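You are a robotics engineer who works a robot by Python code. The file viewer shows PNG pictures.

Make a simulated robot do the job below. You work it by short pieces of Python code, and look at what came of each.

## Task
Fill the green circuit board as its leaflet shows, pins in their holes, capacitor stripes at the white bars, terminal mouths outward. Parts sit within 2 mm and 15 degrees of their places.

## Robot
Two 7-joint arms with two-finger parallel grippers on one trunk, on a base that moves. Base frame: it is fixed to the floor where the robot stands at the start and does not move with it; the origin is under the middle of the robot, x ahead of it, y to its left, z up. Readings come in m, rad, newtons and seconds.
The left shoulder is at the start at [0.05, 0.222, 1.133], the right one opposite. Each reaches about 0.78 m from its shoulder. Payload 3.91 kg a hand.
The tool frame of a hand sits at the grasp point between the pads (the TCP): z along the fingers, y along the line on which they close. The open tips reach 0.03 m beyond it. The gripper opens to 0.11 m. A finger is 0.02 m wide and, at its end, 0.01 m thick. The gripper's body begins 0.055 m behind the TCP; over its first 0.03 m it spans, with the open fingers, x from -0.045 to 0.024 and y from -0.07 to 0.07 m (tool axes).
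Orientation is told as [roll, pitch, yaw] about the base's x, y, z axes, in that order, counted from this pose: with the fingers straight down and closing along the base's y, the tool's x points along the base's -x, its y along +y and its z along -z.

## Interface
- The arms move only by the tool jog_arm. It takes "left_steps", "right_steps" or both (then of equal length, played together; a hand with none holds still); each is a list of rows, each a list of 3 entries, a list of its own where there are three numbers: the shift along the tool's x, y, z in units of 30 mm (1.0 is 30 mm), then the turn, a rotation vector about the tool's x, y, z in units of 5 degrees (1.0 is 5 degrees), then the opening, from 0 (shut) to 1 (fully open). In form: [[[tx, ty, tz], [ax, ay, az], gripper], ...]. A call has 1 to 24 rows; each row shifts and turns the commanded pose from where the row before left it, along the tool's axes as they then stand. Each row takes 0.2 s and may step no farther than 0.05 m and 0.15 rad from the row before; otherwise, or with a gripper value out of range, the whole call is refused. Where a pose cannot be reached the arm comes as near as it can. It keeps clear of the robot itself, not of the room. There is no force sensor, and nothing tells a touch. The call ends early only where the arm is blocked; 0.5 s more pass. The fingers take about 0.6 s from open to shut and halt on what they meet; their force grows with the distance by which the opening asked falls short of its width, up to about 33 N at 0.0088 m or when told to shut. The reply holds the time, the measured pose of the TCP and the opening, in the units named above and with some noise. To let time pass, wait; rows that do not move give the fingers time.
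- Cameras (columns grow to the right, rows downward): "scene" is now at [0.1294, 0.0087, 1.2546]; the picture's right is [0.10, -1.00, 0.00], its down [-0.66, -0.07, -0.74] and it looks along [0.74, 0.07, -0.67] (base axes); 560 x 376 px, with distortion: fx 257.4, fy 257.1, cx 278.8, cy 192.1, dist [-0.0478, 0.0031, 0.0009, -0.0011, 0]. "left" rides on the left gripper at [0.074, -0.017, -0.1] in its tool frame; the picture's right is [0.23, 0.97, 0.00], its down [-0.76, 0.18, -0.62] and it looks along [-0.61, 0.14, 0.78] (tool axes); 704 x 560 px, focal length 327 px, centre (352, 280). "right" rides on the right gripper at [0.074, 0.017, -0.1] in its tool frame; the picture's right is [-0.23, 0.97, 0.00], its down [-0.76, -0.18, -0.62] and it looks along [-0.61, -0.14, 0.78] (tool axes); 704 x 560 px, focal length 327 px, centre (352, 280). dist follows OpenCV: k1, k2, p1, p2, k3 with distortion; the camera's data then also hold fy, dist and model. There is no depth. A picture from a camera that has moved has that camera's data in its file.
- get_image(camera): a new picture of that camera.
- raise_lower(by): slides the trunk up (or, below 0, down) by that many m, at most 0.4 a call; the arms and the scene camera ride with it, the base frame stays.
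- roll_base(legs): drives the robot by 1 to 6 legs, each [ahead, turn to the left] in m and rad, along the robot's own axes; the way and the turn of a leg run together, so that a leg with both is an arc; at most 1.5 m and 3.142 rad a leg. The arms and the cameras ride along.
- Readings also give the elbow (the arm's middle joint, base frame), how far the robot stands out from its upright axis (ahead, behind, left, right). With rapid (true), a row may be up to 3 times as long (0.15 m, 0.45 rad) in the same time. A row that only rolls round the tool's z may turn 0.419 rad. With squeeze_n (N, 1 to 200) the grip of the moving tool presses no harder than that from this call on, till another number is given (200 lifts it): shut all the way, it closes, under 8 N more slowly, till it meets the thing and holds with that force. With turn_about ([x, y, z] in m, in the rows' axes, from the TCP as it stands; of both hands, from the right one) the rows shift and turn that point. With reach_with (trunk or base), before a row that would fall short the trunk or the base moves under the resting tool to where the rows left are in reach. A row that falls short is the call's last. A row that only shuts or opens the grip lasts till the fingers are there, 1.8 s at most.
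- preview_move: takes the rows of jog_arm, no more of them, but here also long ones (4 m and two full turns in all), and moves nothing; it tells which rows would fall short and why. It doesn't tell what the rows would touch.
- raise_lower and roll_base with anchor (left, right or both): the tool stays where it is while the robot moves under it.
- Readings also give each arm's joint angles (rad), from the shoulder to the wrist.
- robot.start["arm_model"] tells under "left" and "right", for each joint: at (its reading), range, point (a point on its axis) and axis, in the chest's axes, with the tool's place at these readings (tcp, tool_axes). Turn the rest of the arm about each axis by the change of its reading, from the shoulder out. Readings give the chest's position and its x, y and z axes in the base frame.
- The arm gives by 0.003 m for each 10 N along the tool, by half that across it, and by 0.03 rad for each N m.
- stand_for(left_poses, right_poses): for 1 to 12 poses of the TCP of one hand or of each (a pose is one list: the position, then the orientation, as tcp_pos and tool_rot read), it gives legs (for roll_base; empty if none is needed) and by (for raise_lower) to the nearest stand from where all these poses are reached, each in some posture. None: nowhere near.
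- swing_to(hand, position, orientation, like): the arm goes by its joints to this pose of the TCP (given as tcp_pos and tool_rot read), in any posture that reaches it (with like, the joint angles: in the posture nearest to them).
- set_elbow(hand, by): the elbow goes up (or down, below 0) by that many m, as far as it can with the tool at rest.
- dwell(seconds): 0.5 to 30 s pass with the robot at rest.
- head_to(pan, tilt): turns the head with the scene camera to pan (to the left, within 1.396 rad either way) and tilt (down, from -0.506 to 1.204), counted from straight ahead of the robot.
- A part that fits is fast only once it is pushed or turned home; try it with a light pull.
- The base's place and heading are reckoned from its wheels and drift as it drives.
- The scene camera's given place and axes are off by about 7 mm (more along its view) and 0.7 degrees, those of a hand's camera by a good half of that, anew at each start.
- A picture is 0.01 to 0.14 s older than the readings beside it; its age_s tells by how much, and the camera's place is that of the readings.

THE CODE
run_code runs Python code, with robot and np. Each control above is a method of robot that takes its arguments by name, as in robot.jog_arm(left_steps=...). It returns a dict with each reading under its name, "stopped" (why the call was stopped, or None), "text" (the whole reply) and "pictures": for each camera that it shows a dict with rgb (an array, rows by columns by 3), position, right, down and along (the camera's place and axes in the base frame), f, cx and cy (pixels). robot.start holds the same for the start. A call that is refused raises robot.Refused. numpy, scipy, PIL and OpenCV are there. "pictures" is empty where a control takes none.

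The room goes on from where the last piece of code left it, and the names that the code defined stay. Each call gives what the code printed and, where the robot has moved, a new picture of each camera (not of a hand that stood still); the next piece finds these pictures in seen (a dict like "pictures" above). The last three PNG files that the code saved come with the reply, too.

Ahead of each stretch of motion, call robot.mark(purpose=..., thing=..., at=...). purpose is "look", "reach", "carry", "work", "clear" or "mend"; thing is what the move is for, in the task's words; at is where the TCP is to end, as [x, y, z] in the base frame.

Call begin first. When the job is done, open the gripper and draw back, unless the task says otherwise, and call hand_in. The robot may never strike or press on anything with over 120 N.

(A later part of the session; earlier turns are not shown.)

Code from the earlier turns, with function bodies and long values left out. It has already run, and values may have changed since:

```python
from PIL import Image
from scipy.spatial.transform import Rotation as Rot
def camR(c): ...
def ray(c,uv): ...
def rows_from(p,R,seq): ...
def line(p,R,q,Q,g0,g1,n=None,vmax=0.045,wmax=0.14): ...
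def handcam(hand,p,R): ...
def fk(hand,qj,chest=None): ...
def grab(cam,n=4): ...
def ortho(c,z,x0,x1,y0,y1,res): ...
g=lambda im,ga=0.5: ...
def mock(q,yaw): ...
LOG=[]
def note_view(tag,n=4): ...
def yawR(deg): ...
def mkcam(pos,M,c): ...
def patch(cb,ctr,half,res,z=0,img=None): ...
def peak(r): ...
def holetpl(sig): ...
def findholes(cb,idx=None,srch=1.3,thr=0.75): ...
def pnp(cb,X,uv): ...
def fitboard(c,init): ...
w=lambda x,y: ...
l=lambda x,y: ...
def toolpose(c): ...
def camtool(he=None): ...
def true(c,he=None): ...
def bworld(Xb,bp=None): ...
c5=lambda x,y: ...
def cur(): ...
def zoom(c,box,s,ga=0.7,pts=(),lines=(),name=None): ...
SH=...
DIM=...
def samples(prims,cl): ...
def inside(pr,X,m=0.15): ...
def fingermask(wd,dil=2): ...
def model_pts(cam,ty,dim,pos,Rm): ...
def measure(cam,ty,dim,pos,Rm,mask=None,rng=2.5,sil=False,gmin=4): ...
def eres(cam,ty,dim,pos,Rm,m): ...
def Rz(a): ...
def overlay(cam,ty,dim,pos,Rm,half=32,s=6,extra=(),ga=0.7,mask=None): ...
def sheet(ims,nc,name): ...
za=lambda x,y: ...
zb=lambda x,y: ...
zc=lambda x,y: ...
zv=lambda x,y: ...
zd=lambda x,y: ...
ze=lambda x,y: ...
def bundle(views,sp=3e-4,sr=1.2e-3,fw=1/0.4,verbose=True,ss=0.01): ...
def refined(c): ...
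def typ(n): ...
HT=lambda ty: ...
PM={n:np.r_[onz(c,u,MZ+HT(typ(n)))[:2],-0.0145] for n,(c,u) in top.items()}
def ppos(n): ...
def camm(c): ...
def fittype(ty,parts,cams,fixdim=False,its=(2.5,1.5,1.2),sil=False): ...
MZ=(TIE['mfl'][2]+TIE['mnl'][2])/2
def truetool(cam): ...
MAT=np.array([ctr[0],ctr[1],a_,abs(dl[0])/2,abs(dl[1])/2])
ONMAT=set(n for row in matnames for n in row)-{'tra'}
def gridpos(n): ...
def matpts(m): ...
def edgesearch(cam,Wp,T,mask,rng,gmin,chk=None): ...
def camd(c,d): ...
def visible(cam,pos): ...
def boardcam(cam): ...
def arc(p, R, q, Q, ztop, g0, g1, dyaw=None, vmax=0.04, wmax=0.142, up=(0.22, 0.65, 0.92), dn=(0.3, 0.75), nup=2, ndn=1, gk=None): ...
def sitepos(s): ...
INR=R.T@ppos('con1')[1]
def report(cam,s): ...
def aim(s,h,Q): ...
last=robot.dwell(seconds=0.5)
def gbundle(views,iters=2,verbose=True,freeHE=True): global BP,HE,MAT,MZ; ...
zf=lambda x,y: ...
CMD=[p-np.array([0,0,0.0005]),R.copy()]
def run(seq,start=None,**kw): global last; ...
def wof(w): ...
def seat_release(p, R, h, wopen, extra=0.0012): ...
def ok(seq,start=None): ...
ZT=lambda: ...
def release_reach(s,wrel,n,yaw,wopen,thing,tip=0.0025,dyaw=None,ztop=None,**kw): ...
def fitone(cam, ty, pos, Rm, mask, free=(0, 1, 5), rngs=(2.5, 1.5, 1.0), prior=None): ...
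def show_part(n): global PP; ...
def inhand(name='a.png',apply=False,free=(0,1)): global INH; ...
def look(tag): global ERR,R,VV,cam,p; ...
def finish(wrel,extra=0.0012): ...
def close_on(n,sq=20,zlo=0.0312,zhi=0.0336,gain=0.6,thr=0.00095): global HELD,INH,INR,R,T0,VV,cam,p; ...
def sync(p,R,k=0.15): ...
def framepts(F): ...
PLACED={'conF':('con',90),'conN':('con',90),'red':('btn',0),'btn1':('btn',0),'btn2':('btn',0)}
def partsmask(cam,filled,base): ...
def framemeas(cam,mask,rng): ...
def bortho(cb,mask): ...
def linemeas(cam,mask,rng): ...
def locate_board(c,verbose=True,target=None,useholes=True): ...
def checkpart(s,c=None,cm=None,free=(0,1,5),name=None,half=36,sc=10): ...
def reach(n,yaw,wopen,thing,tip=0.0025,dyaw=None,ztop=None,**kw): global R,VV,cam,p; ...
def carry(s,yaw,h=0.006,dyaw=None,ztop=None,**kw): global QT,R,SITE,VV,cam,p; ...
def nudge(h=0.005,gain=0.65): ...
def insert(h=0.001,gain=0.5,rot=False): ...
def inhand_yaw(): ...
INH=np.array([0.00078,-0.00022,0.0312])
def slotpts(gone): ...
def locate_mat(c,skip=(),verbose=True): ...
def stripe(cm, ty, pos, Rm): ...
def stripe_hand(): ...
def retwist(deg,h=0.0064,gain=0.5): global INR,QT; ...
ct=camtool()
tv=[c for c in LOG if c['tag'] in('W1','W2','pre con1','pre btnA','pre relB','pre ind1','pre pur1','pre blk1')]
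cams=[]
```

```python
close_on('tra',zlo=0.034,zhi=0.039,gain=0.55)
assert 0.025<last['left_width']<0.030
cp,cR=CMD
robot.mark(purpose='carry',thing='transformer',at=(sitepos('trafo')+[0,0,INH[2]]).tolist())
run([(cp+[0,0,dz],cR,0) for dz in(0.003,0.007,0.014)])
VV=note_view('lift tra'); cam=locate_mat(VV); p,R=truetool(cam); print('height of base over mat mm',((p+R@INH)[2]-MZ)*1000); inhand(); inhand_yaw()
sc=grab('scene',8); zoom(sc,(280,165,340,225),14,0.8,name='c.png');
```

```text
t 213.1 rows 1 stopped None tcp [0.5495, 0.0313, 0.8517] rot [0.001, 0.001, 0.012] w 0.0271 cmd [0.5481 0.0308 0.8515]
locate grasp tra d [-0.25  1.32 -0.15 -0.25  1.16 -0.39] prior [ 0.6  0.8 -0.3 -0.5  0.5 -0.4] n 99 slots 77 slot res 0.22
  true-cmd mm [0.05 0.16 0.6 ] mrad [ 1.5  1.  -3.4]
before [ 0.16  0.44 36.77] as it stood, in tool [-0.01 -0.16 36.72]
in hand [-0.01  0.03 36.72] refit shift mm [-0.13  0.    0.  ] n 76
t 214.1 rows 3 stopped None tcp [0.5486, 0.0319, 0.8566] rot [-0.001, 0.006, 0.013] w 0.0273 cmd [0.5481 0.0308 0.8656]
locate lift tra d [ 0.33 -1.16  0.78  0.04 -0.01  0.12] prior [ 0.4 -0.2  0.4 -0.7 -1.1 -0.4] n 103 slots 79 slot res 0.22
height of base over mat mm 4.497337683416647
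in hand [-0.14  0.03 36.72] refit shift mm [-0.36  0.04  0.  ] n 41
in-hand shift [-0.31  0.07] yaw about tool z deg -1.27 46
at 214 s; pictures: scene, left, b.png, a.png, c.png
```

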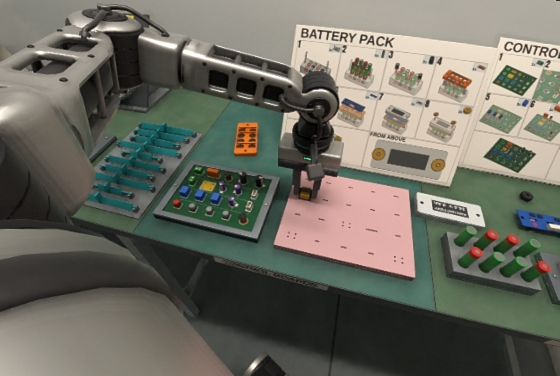

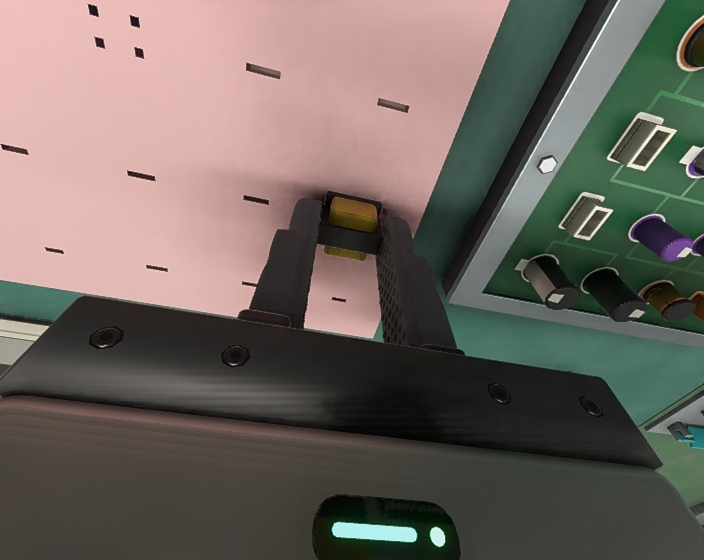

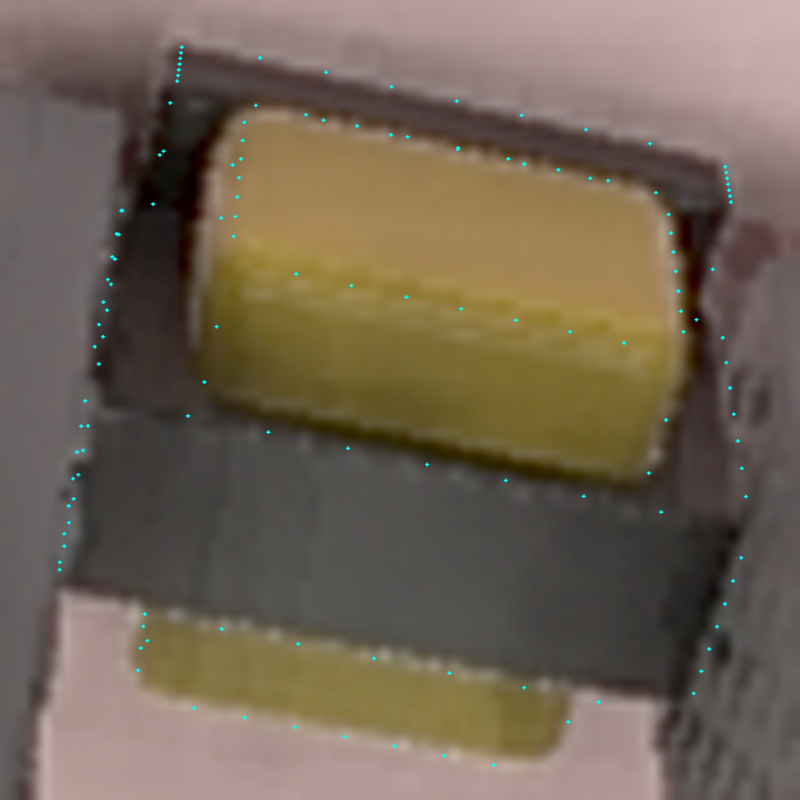

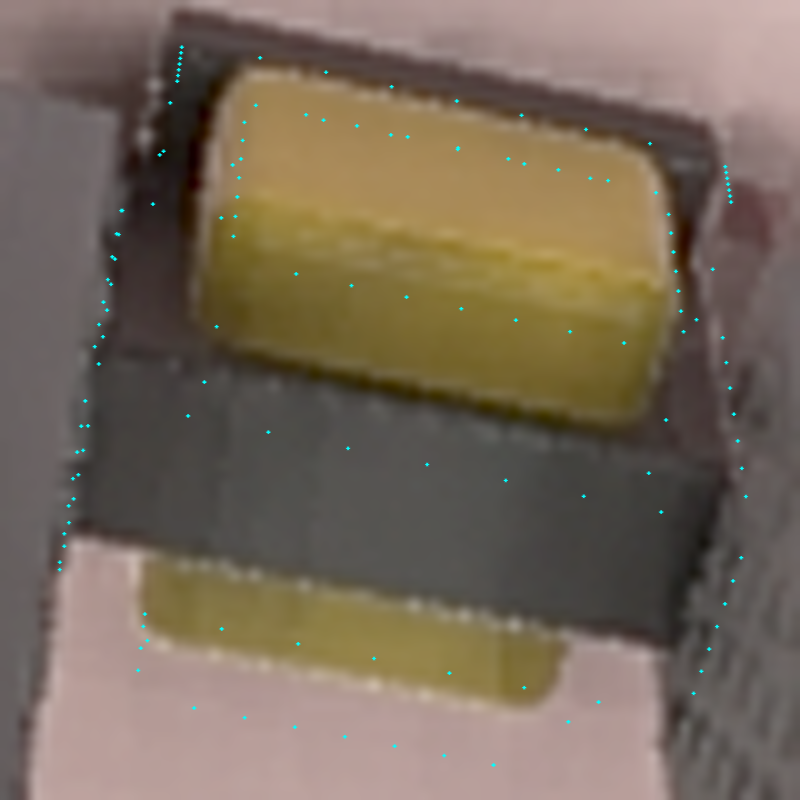

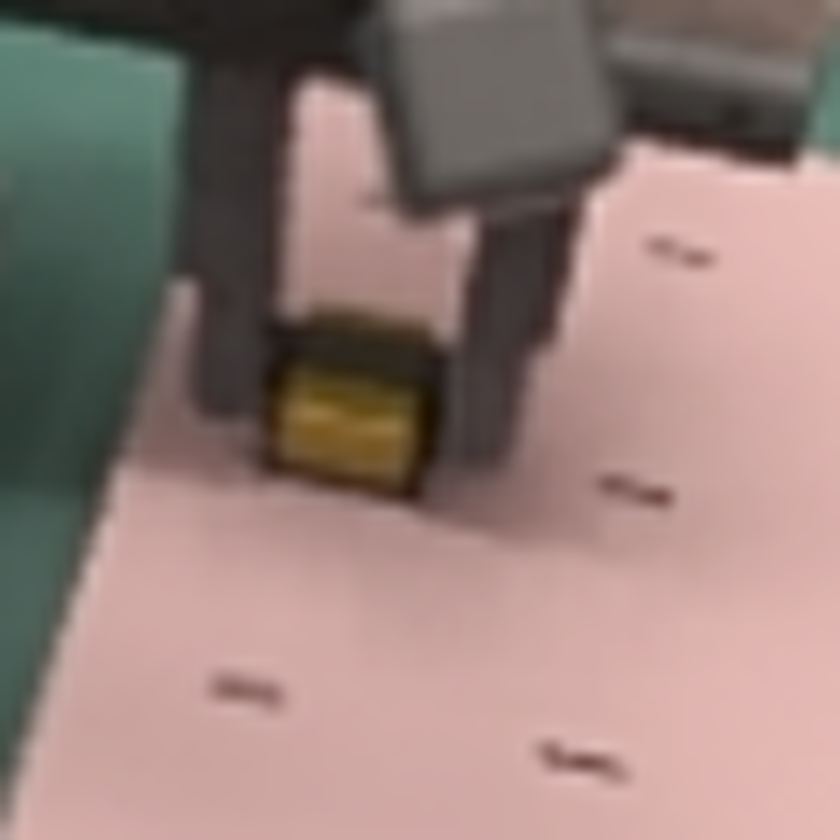

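```python
def trapose(name='a.png',guess=None):
    global TP
    pos,Rm=guess if guess is not None else TP
    mk=fingermask(VV['rd']['left_width'],0)
    (pos,Rm),x,k=fitone(cam,'tra',pos,Rm,mk,free=(1,2,3,4,5),rngs=(3,2,1.2,1.0),prior=[1e-3,1e-3,2e-3,0.03,0.03,0.03]); TP=(pos,Rm)
    print('  transformer vs start mm',((pos-ppos('tra')[0])*1000).round(2),'deg',np.degrees(Rot.from_matrix(Rm@ppos('tra')[1].T).as_rotvec()).round(1),'n',k,'| in tool',(R.T@(pos-p)*1000).round(2),'| cmd-true z mm',round((CMD[0][2]-p[2])*1000,1))
    if name: Image.fromarray(overlay(cam,'tra',DIM['tra'],pos,Rm,half=50,s=9,ga=0.55)).save(name)
vg=[c for c in LOG if c['tag']=='grasp tra'][0]; keep=(VV,cam,p,R)
VV=vg; cam=camd(vg,vg['d']); p,R=truetool(cam); trapose('b.png',ppos('tra'))
VV,cam,p,R=keep; trapose('a.png',ppos('tra'))
print(last['text'])
```

```text
transformer vs start mm [ 0.   -0.09  1.56] deg [ 0.8 -4.   0.5] n 82 | in tool [ 0.05 -0.24 35.16] | cmd-true z mm 13.5
  transformer vs start mm [0.   0.16 0.8 ] deg [ 2.8 -2.   2.1] n 84 | in tool [-0.21 -0.07 40.42] | cmd-true z mm 9.0
clock: 214.1
left_tcp_pos: [0.5486, 0.0319, 0.8566]
left_tool_rot: [-0.001, 0.006, 0.013]
left_width: 0.0273
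left_joint angles: [1.497, 0.97, -1.778, 1.845, -1.679, 1.326, -1.791]
left_elbow: [0.4625, 0.2993, 1.1198]
right_tcp_pos: [0.3614, -0.6342, 1.1007]
right_tool_rot: [0.0, -0.873, -0.373]
right_width: 0.11
right_joint angles: [1.333, 1.356, -1.014, 1.702, -1.806, 1.052, -2.859]
right_elbow: [-0.0459, -0.5283, 1.1295]
left joints allow a turn about the tool's z of: [1.222, -4.712]
trunk travel left (down, up): [-0.377, 0.106]
robot x, y, heading: [0.0562, -0.0198, -0.443]
stands out: [0.575, 0.293, 0.524, 0.569]
chest position: [0.0597, -0.0146, 1.1374]
chest axes: [[0.9028, -0.4301, -0.0015], [0.4301, 0.9028, -0.0004], [0.0016, -0.0003, 1.0]]
head pan, tilt: [0.721, 0.848]
at 214 s; pictures: b.png, a.png
```

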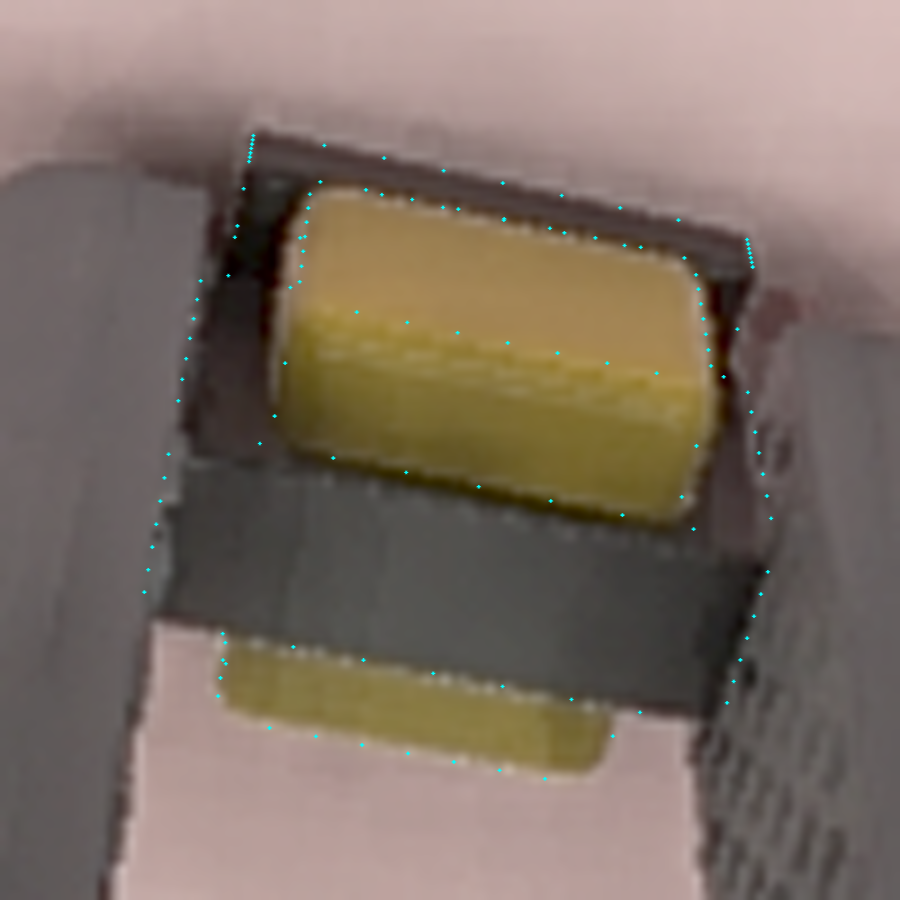

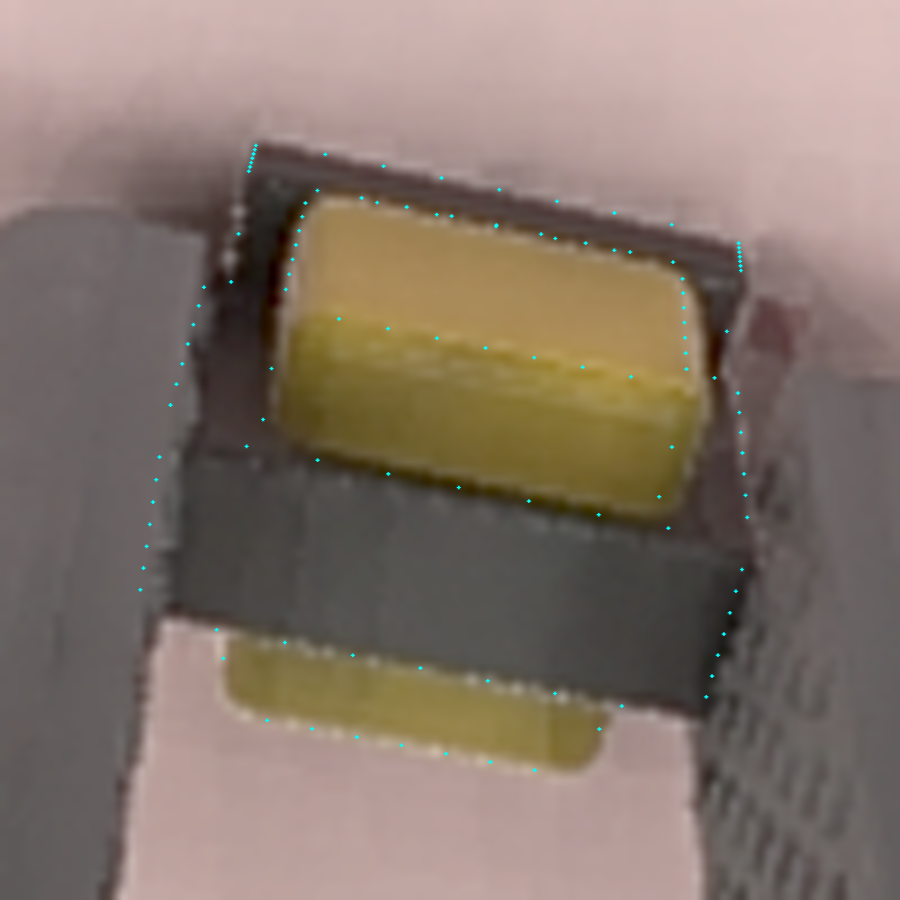

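```python
def trapose(name='a.png',free=(1,2)):
    global TP
    mk=fingermask(VV['rd']['left_width'],2); pos,Rm=TP
    (pos,Rm),x,k=fitone(cam,'tra',pos,Rm,mk,free=free,rngs=(3,2,1.2,1.0),prior=[1e-3,2e-3,3e-3,0.03,0.03,0.03]); TP=(pos,Rm)
    print('  transformer vs start mm',((pos-ppos('tra')[0])*1000).round(2),'n',k,'| in tool',(R.T@(pos-p)*1000).round(2),'| cmd-true mm',((CMD[0]-p)*1000).round(1))
    if name: Image.fromarray(overlay(cam,'tra',DIM['tra'],pos,Rm,half=50,s=9,ga=0.55)).save(name)
def mlook(tag):
    global VV,cam,p,R
    VV=note_view(tag); cam=locate_mat(VV); p,R=truetool(cam)
VV=vg; cam=camd(vg,vg['d']); p,R=truetool(cam); TP=ppos('tra'); trapose(None)
VV,cam,p,R=keep; trapose(None)
robot.mark(purpose='work',thing='transformer',at=CMD[0].tolist())
cp,cR=CMD; run([(cp,cR,0)],squeeze_n=200); mlook('hold tra'); trapose(None)
last=robot.dwell(seconds=2); mlook('hold2 tra'); trapose()
```

```text
transformer vs start mm [ 0.   -0.14  0.04] n 83 | in tool [ 0.05 -0.29 36.68] | cmd-true mm [-0.  -0.1 13.5]
  transformer vs start mm [ 0.   -0.15  0.28] n 87 | in tool [-0.21 -0.38 40.93] | cmd-true mm [-0.1 -0.3  9. ]
t 214.6 rows 1 stopped None tcp [0.5485, 0.0319, 0.8569] rot [-0.001, 0.006, 0.013] w 0.0269 cmd [0.5481 0.0308 0.8656]
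locate hold tra d [ 0.37 -1.15  0.81  0.15  0.17  0.33] prior [ 0.4 -0.2  0.4 -0.7 -0.6  0.2] n 105 slots 81 slot res 0.23
  transformer vs start mm [ 0.   -0.25  0.01] n 90 | in tool [-0.23 -0.5  41.5 ] | cmd-true mm [-0.  -0.3  8.7]
locate hold2 tra d [ 0.39 -1.13  0.78  0.12  0.15  0.35] prior [ 0.4 -0.2  0.4 -0.5 -0.4  0.2] n 105 slots 81 slot res 0.22
  transformer vs start mm [ 0.   -0.21  0.18] n 92 | in tool [-0.23 -0.51 41.53] | cmd-true mm [ 0.  -0.3  8.5]
at 217 s; pictures: scene, a.png
```

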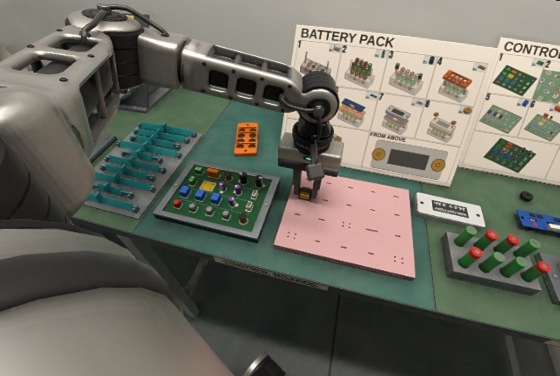

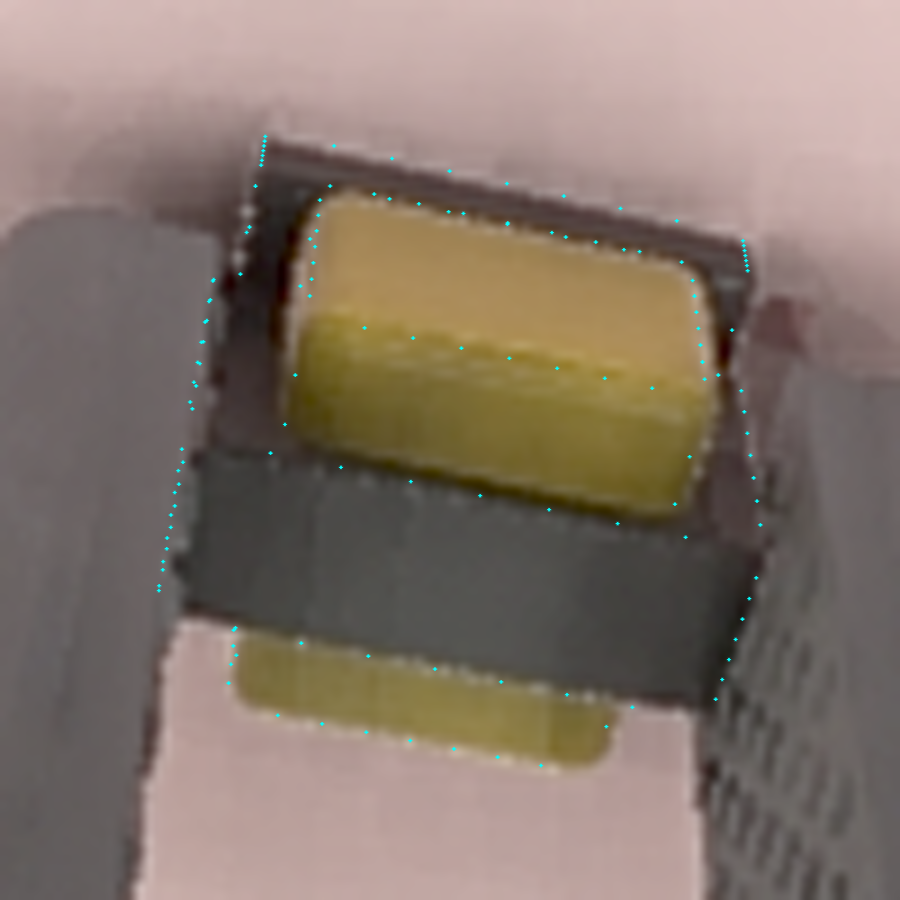

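```python
import inspect
mlook('tra state'); trapose('a.png')
c=robot.get_image(camera='left')['pictures']['left']
Image.fromarray(c['rgb']).resize((1408,1120),Image.LANCZOS).save('b.png')
s=robot.get_image(camera='scene')['pictures']['scene']
Image.fromarray(s['rgb']).resize((1680,1128),Image.LANCZOS).save('c.png')
print(gridpos('tra'), ppos('tra'), TP, p)
```

```text
locate tra state d [ 0.39 -1.13  0.78  0.12  0.16  0.34] prior [ 0.4 -0.2  0.4 -0.5 -0.4  0.2] n 105 slots 81 slot res 0.22
  transformer vs start mm [ 0.   -0.23  0.17] n 92 | in tool [-0.23 -0.53 41.54] | cmd-true mm [ 0.  -0.3  8.5]
[0.5495 0.0368] (array([0.548 , 0.0309, 0.8153]), array([[ 0.9998, -0.0173,  0.    ],
       [ 0.0173,  0.9998,  0.    ],
       [ 0.    ,  0.    ,  1.    ]])) (array([0.548 , 0.0307, 0.8155]), array([[ 0.9998, -0.0173,  0.    ],
       [ 0.0173,  0.9998,  0.    ],
       [ 0.    ,  0.    ,  1.    ]])) [0.5481 0.0312 0.8571]
at 217 s; pictures: a.png, b.png, c.png
```

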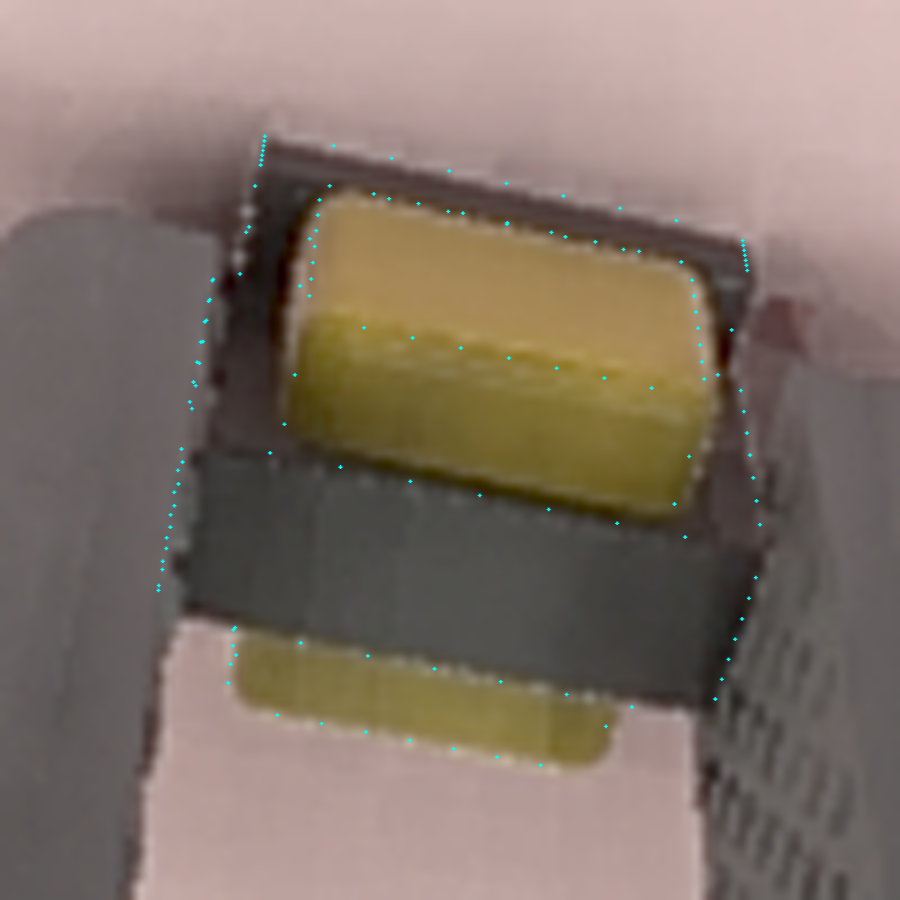

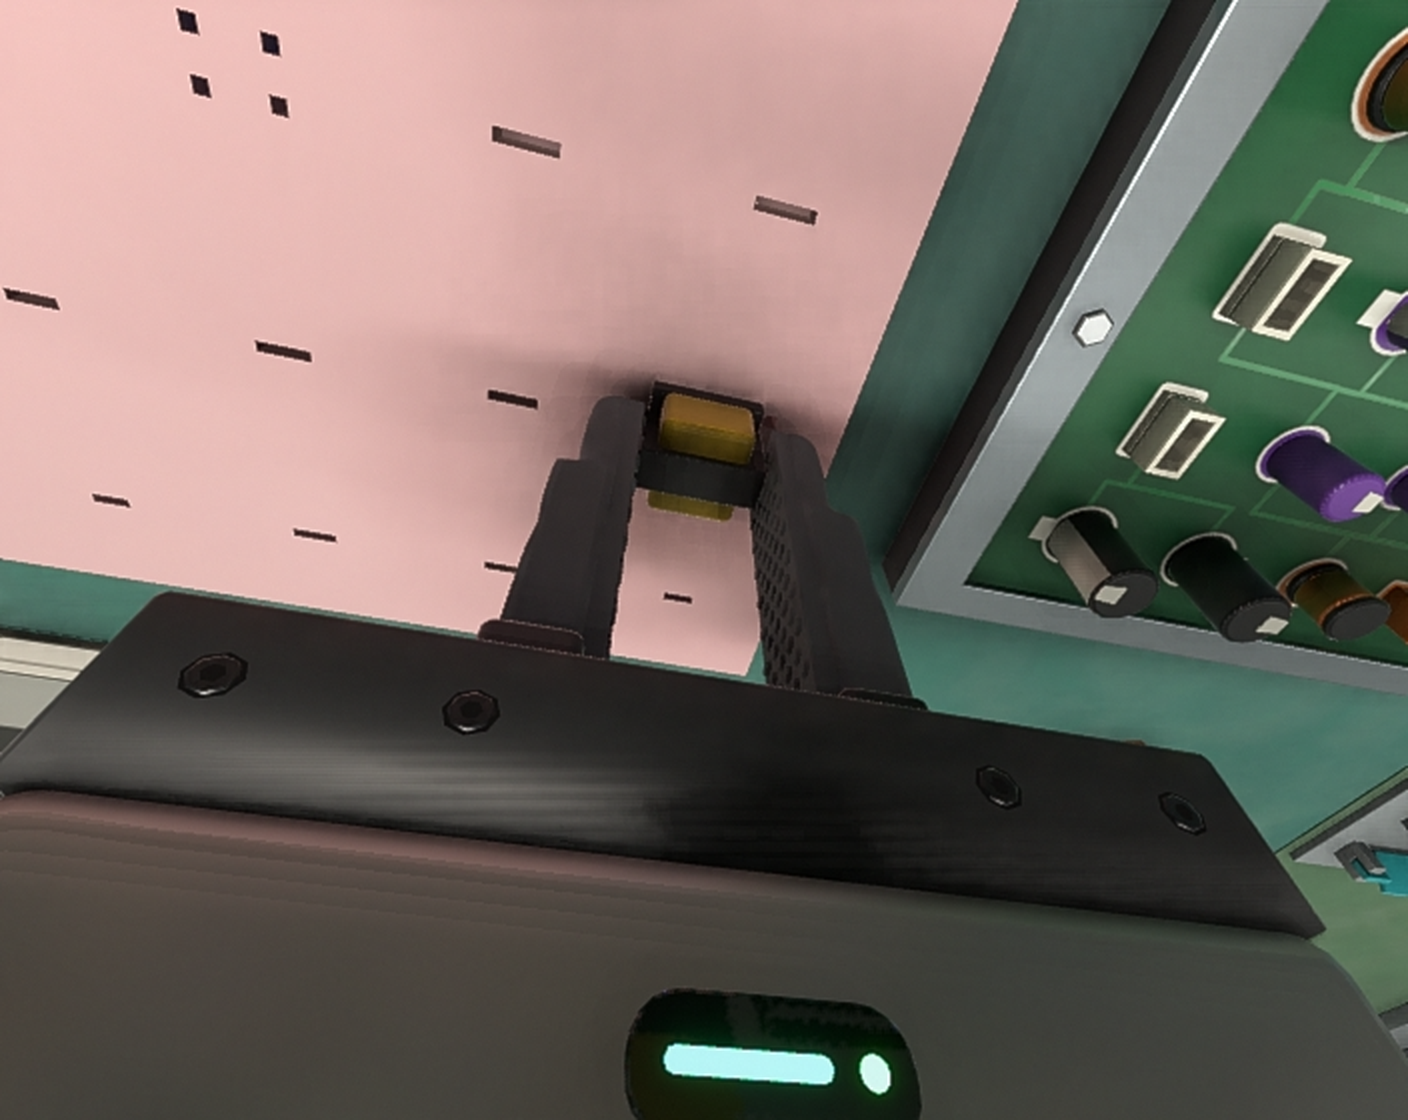

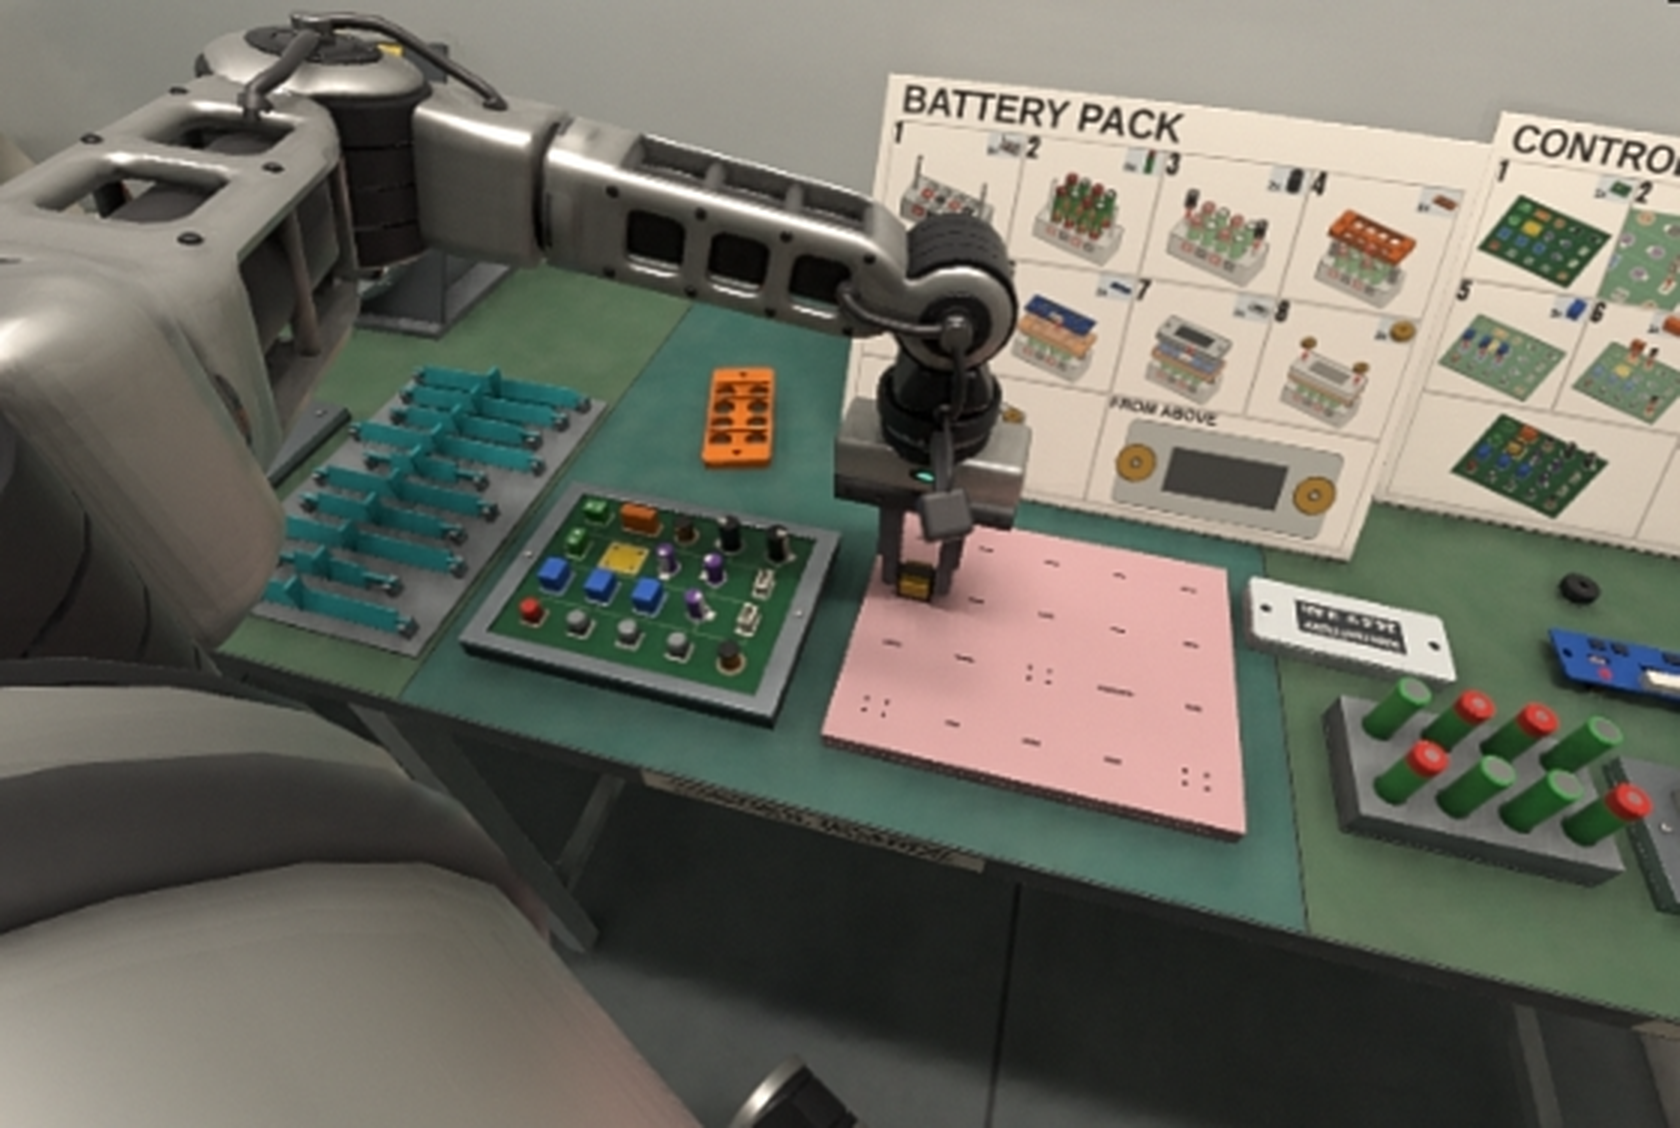

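```python
robot.mark(purpose='work',thing='transformer',at=[0.5481,0.0308,0.8656])
last=robot.dwell(seconds=6)
print(last['clock'],last['left_tcp_pos'],last['left_tool_rot'],last['left_width'])
mlook('tra dwell'); trapose('a.png')
```

```text
222.6 [0.5478, 0.0306, 0.858] [-0.001, 0.006, 0.013] 0.0269
locate tra dwell d [-0.1   0.76  1.29  0.32 -0.61 -0.62] prior [-0.2  0.   0.8 -0.6 -0.8 -0.4] n 106 slots 82 slot res 0.22
  transformer vs start mm [ 0.   -0.09  0.66] n 90 | in tool [-0.24 -0.52 41.59] | cmd-true mm [ 0.  -0.5  8. ]
at 223 s; pictures: scene, a.png
```

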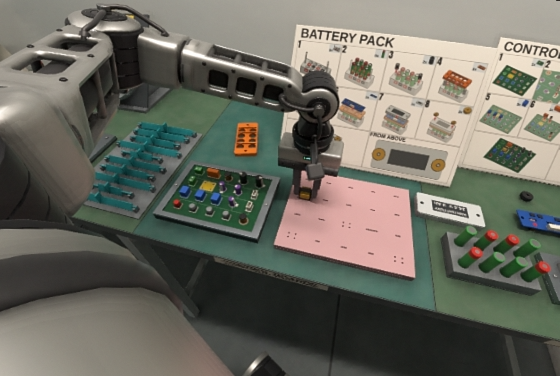

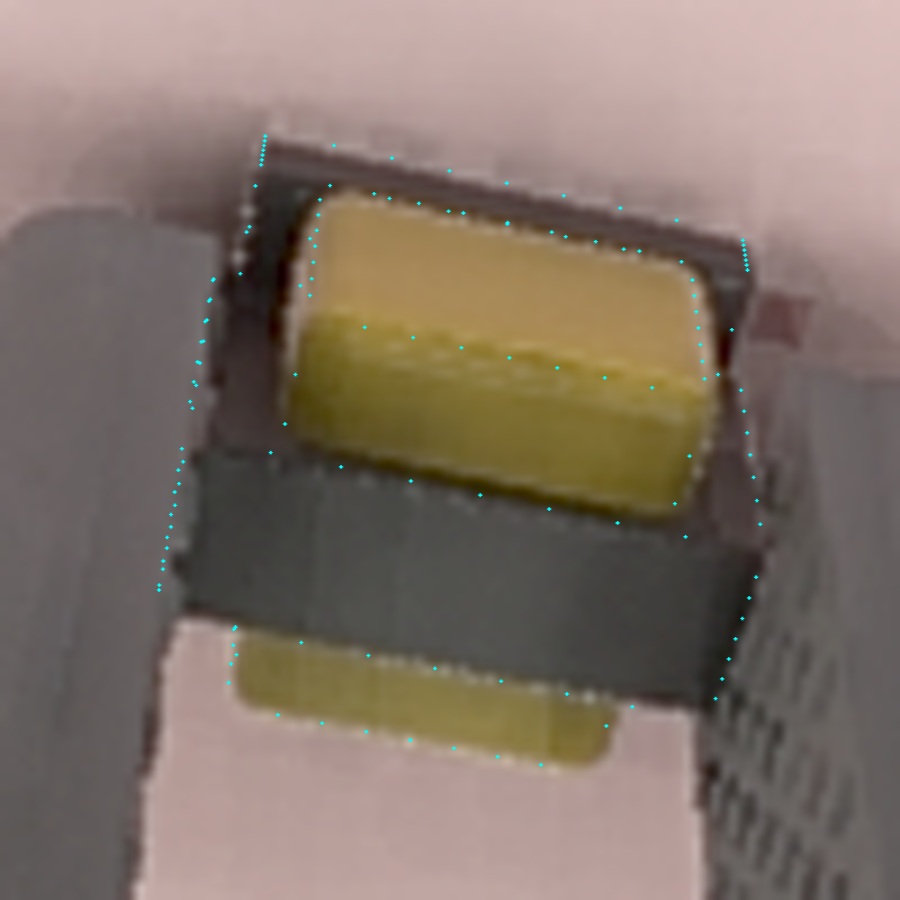

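```python
robot.mark(purpose='work',thing='transformer',at=[0.5481,0.0308,0.8686])
cp,cR=CMD
run([(cp+np.r_[0,0,0.0015],cR,0),(cp+np.r_[0,0,0.003],cR,0)])
last=robot.dwell(seconds=10)
print(last['clock'],last['left_tcp_pos'],last['left_tool_rot'],last['left_width'])
mlook('tra dwell2'); trapose('a.png')
```

```text
t 223.1 rows 2 stopped None tcp [0.5478, 0.0307, 0.858] rot [-0.001, 0.006, 0.013] w 0.0269 cmd [0.5481 0.0308 0.8686]
233.1 [0.548, 0.0326, 0.859] [0.002, 0.007, 0.014] 0.027
locate tra dwell2 d [ 0.27  0.9   0.52 -0.86  0.62  1.38] prior [ 0.1  1.   0.3 -1.5 -0.2  0.9] n 107 slots 82 slot res 0.22
  transformer vs start mm [0.   0.08 1.89] n 90 | in tool [-0.25 -0.61 41.6 ] | cmd-true mm [-0.  -0.6  9.7]
at 233 s; pictures: scene, a.png
```

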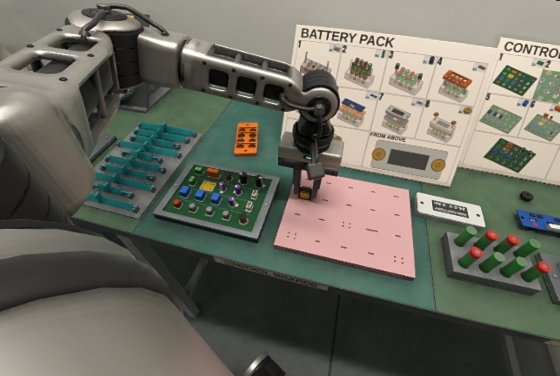

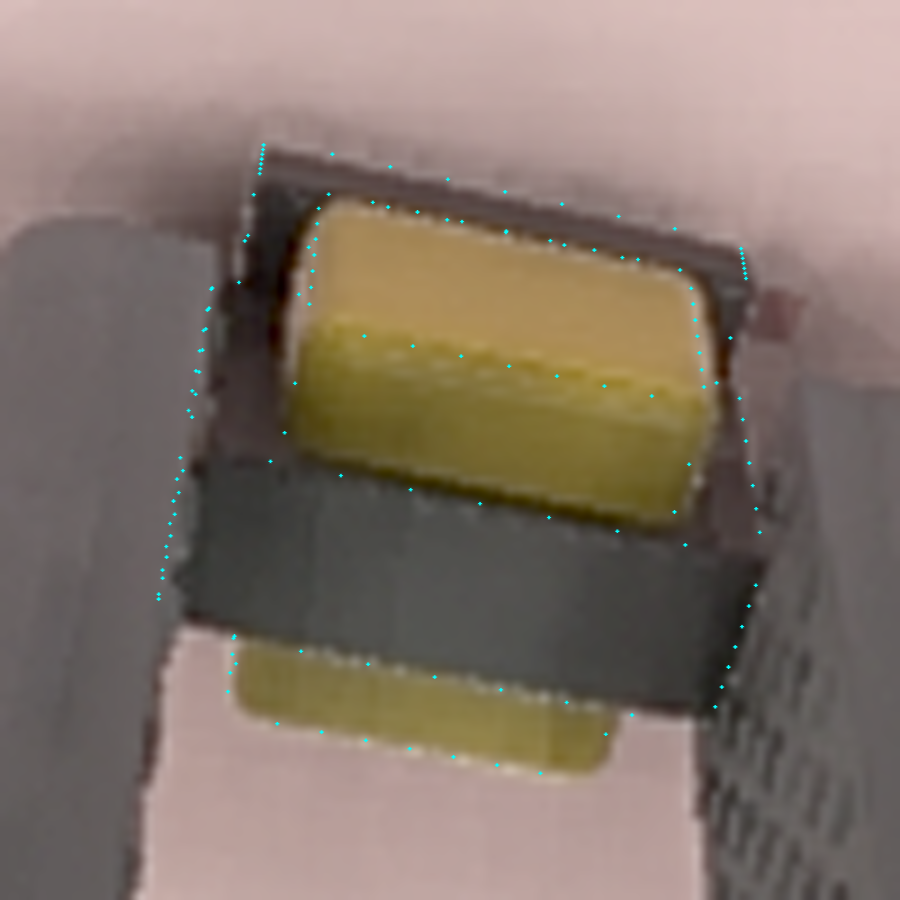

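```python
robot.mark(purpose='work',thing='transformer',at=[0.5481,0.0308,0.8706])
cp,cR=CMD
run([(cp+np.r_[0,0,0.002],cR,0)])
for i in range(6):
    last=robot.dwell(seconds=2)
    print(last['clock'],last['left_tcp_pos'],last['left_tool_rot'],last['left_width'])
    if last['left_tcp_pos'][2]>CMD[0][2]-0.003: break
mlook('tra dwell3'); trapose('a.png')
```

```text
t 233.5 rows 1 stopped None tcp [0.5481, 0.0326, 0.859] rot [0.002, 0.008, 0.014] w 0.027 cmd [0.5481 0.0308 0.8706]
235.5 [0.5481, 0.0327, 0.8593] [0.0, 0.008, 0.014] 0.027
237.5 [0.5481, 0.0327, 0.8595] [0.0, 0.008, 0.014] 0.027
239.5 [0.5482, 0.0313, 0.8607] [0.002, 0.008, 0.014] 0.027
241.5 [0.5481, 0.0314, 0.8609] [0.002, 0.008, 0.014] 0.027
243.5 [0.5481, 0.0314, 0.8611] [0.002, 0.008, 0.014] 0.027
245.5 [0.5479, 0.0312, 0.8597] [0.002, 0.008, 0.014] 0.027
locate tra dwell3 d [ 0.29  0.15  0.05 -0.27  1.19 -0.11] prior [ 0.1 -0.2 -0.3 -1.   0.4  0. ] n 127 slots 83 slot res 0.22
  transformer vs start mm [0.   0.38 3.25] n 89 | in tool [-0.27 -0.56 41.67] | cmd-true mm [-0.  -0.8 10.3]
at 246 s; pictures: scene, a.png
```

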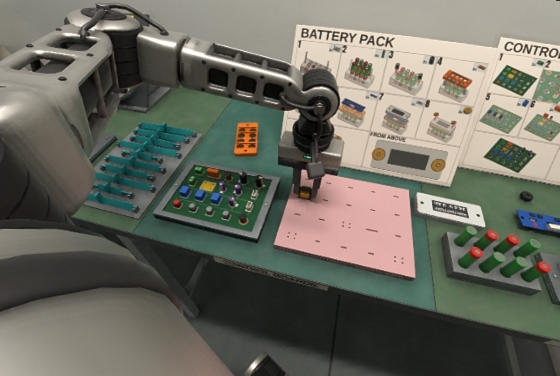

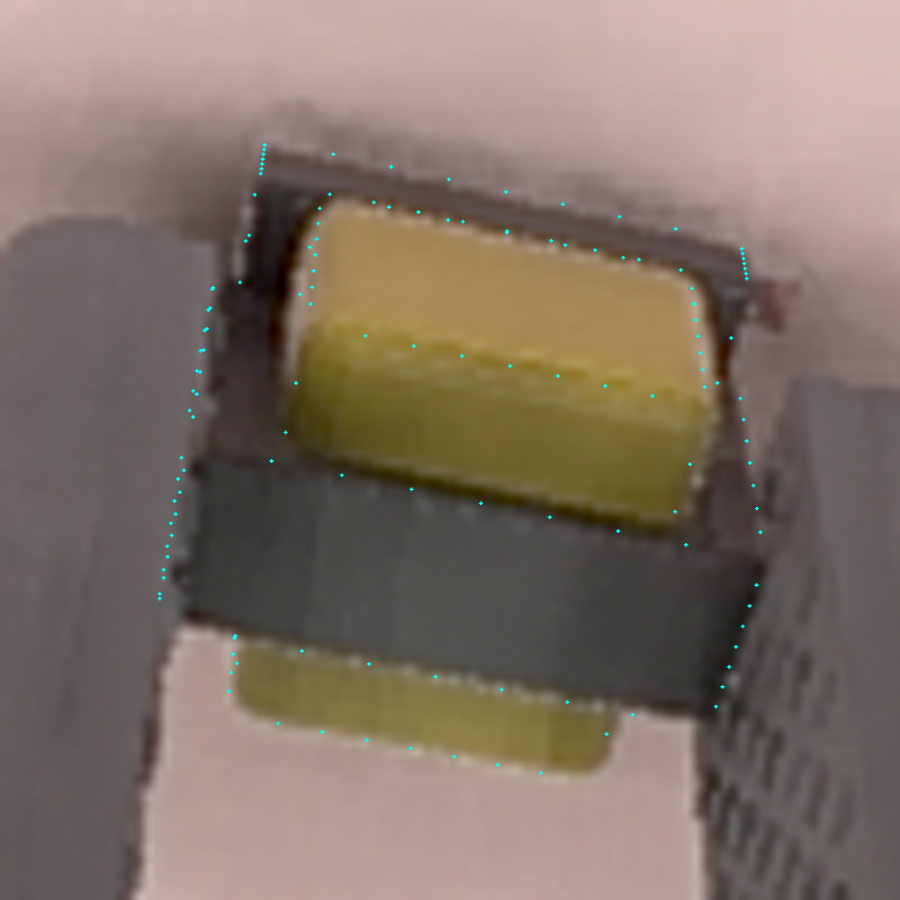

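```python
robot.mark(purpose='work',thing='transformer',at=[0.5481,0.0308,0.8721])
cp,cR=CMD
run([(cp+np.r_[0,0,0.0015],cR,0)])
for i in range(10):
    last=robot.dwell(seconds=1.2)
    print(last['clock'],last['left_tcp_pos'],last['left_tool_rot'],last['left_width'])
    if last['left_tcp_pos'][2]>CMD[0][2]-0.004: break
mlook('tra dwell4')
if p[2]>CMD[0][2]-0.004: TP=(p+R@np.array([-0.00027,-0.00056,0.04167]),TP[1])
trapose('a.png')
```

```text
t 245.9 rows 1 stopped None tcp [0.5479, 0.0312, 0.8597] rot [0.002, 0.007, 0.014] w 0.027 cmd [0.5481 0.0308 0.8721]
247.1 [0.5478, 0.0313, 0.8599] [0.003, 0.006, 0.014] 0.027
248.3 [0.5478, 0.0313, 0.86] [0.003, 0.006, 0.014] 0.027
249.5 [0.5478, 0.0313, 0.8602] [0.003, 0.006, 0.014] 0.027
250.7 [0.5472, 0.0317, 0.861] [0.003, 0.006, 0.014] 0.027
251.9 [0.5471, 0.0318, 0.8613] [0.002, 0.006, 0.016] 0.027
253.1 [0.5484, 0.0298, 0.8743] [0.001, -0.001, 0.014] 0.027
locate tra dwell4 d [-0.65  0.4   1.92  1.21  0.81  1.08] prior [-0.3 -0.3  1.7  0.2  0.3  0.7] n 129 slots 81 slot res 0.22
  transformer vs start mm [ 0.68 -1.06 16.11] n 73 | in tool [-0.27 -0.94 41.37] | cmd-true mm [-0.3  0.2 -0.8]
at 253 s; pictures: scene, left, a.png
```

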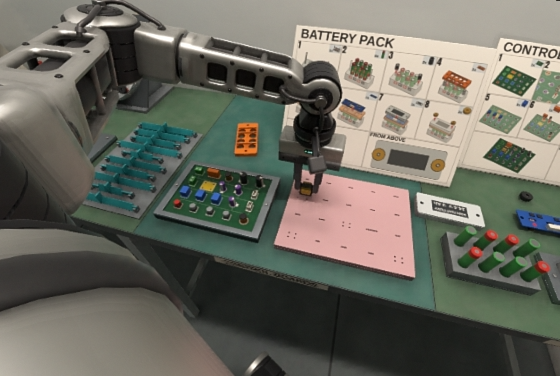

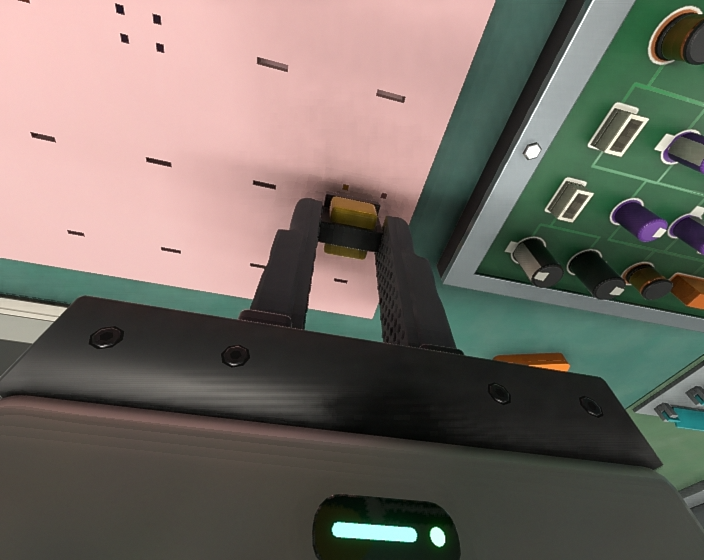

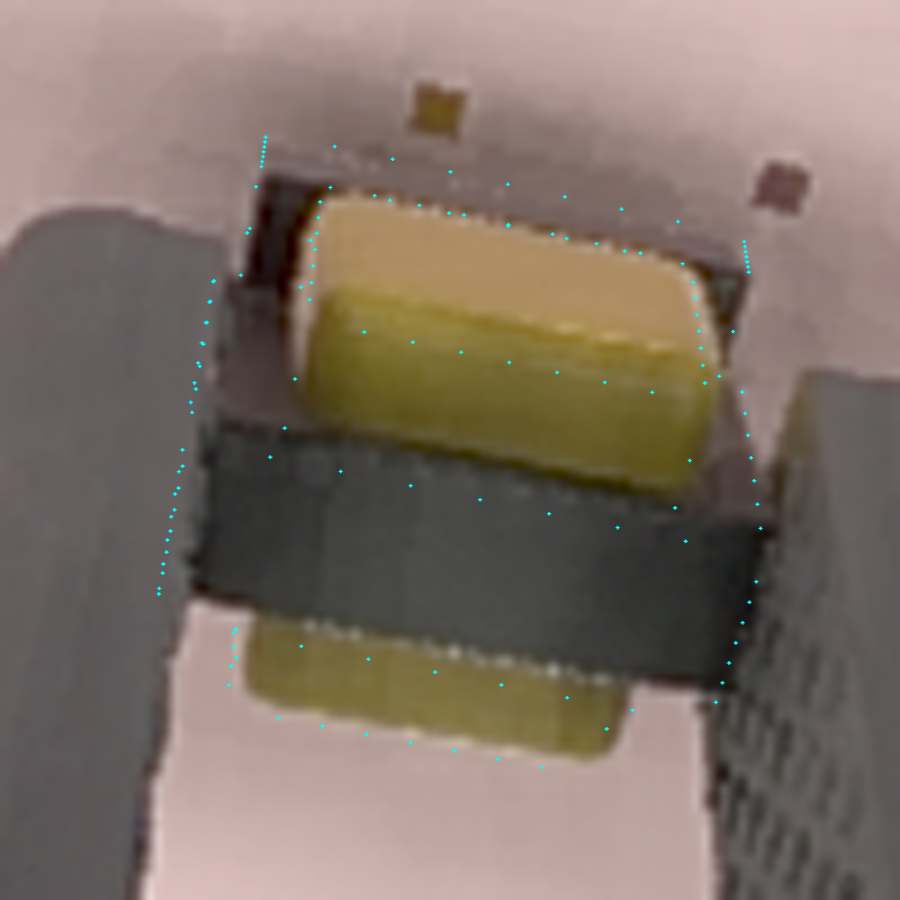

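```python
vnew=note_view('tra free',n=8)
def ctof(v): return mkcam(camtool()['position'],camR(camtool()),v)
def tfit(v,pitches=(0,),free=(0,1,2,3,4,5),dz=0):
    ct=ctof(v); mk=fingermask(0.027,1); out=[]
    for pt_ in pitches:
        piv=np.array([-0.00027,-0.0003,0.0255+dz]); Ry=Rot.from_rotvec([0,np.radians(pt_),0]).as_matrix()
        pos=piv+Ry@np.array([0,0,0.0161]); Rm=Ry@INR
        for it in range(2):
            (pos,Rm),x,k=fitone(ct,'tra',pos,Rm,mk,free=free,rngs=(2.0,1.5,1.0),prior=[3e-3,3e-3,3e-3,0.05,0.2,0.05])
        m=measure(ct,'tra',DIM['tra'],pos,Rm,mask=mk,rng=1.0); e=eres(ct,'tra',DIM['tra'],pos,Rm,m)
        print(v['tag'],'start',pt_,'pos',(pos*1000).round(2),'rot',np.degrees(Rot.from_matrix(Rm@INR.T).as_rotvec()).round(1),'n',len(e),'rms',np.sqrt((e**2).mean()).round(2),'med',np.median(abs(e)).round(2))
        out.append((pos,Rm))
    return out
old=[v for v in LOG if v['tag'] in('tra state','tra dwell','tra dwell3')]
for v in old: o_=tfit(v)
oo=tfit(vnew,(-6,-9,-12,-15,-18))
Image.fromarray(overlay(ctof(vnew),'tra',DIM['tra'],*oo[2],half=45,s=11,ga=0.5)).save('a.png')
Image.fromarray(overlay(ctof(old[-1]),'tra',DIM['tra'],*o_[0],half=45,s=11,ga=0.5)).save('b.png')
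s=grab('scene',8); zoom(s,(280,160,340,210),16,0.6,name='c.png')
print(SH['tra'](DIM['tra']) if callable(SH['tra']) else SH['tra'])
```

```text
tra state start 0 pos [-0.13 -0.43 40.09] rot [-0.1 -3.2 -0.6] n 90 rms 0.42 med 0.24
tra dwell start 0 pos [-0.29 -0.45 40.56] rot [ 0.3 -2.9 -0.4] n 88 rms 0.4 med 0.2
tra dwell3 start 0 pos [-0.45 -0.52 40.98] rot [ 0.9 -2.9 -0.2] n 87 rms 0.37 med 0.22
tra free start -6 pos [-1.81 -0.72 41.86] rot [ 0.9 -7.9 -0.9] n 94 rms 0.35 med 0.19
tra free start -9 pos [-1.82 -0.7  41.89] rot [ 0.7 -7.9 -1.1] n 94 rms 0.35 med 0.2
tra free start -12 pos [-1.81 -0.69 41.86] rot [ 0.6 -7.9 -1.1] n 94 rms 0.36 med 0.2
tra free start -15 pos [-2.11 -0.4  42.5 ] rot [-1.9 -7.7 -1.9] n 85 rms 0.3 med 0.21
tra free start -18 pos [-3.77 -0.49 43.73] rot [  0.4 -10.3  -1.6] n 85 rms 0.3 med 0.17
[('b', np.float64(4.930256688849873), np.float64(13.794407390957579), np.float64(2.872276361465234), np.float64(21.74977147753653), 0, 0), ('b', np.float64(10.851531208849979), np.float64(12.520103337718892), 0, np.float64(4.862270418470088), 0, 0), ('b', np.float64(10.926270101180798), np.float64(9.447740335527461), np.float64(4.862270418470088), np.float64(19.373029615841837), 0, 0)]
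at 253 s; pictures: a.png, b.png, c.png
```

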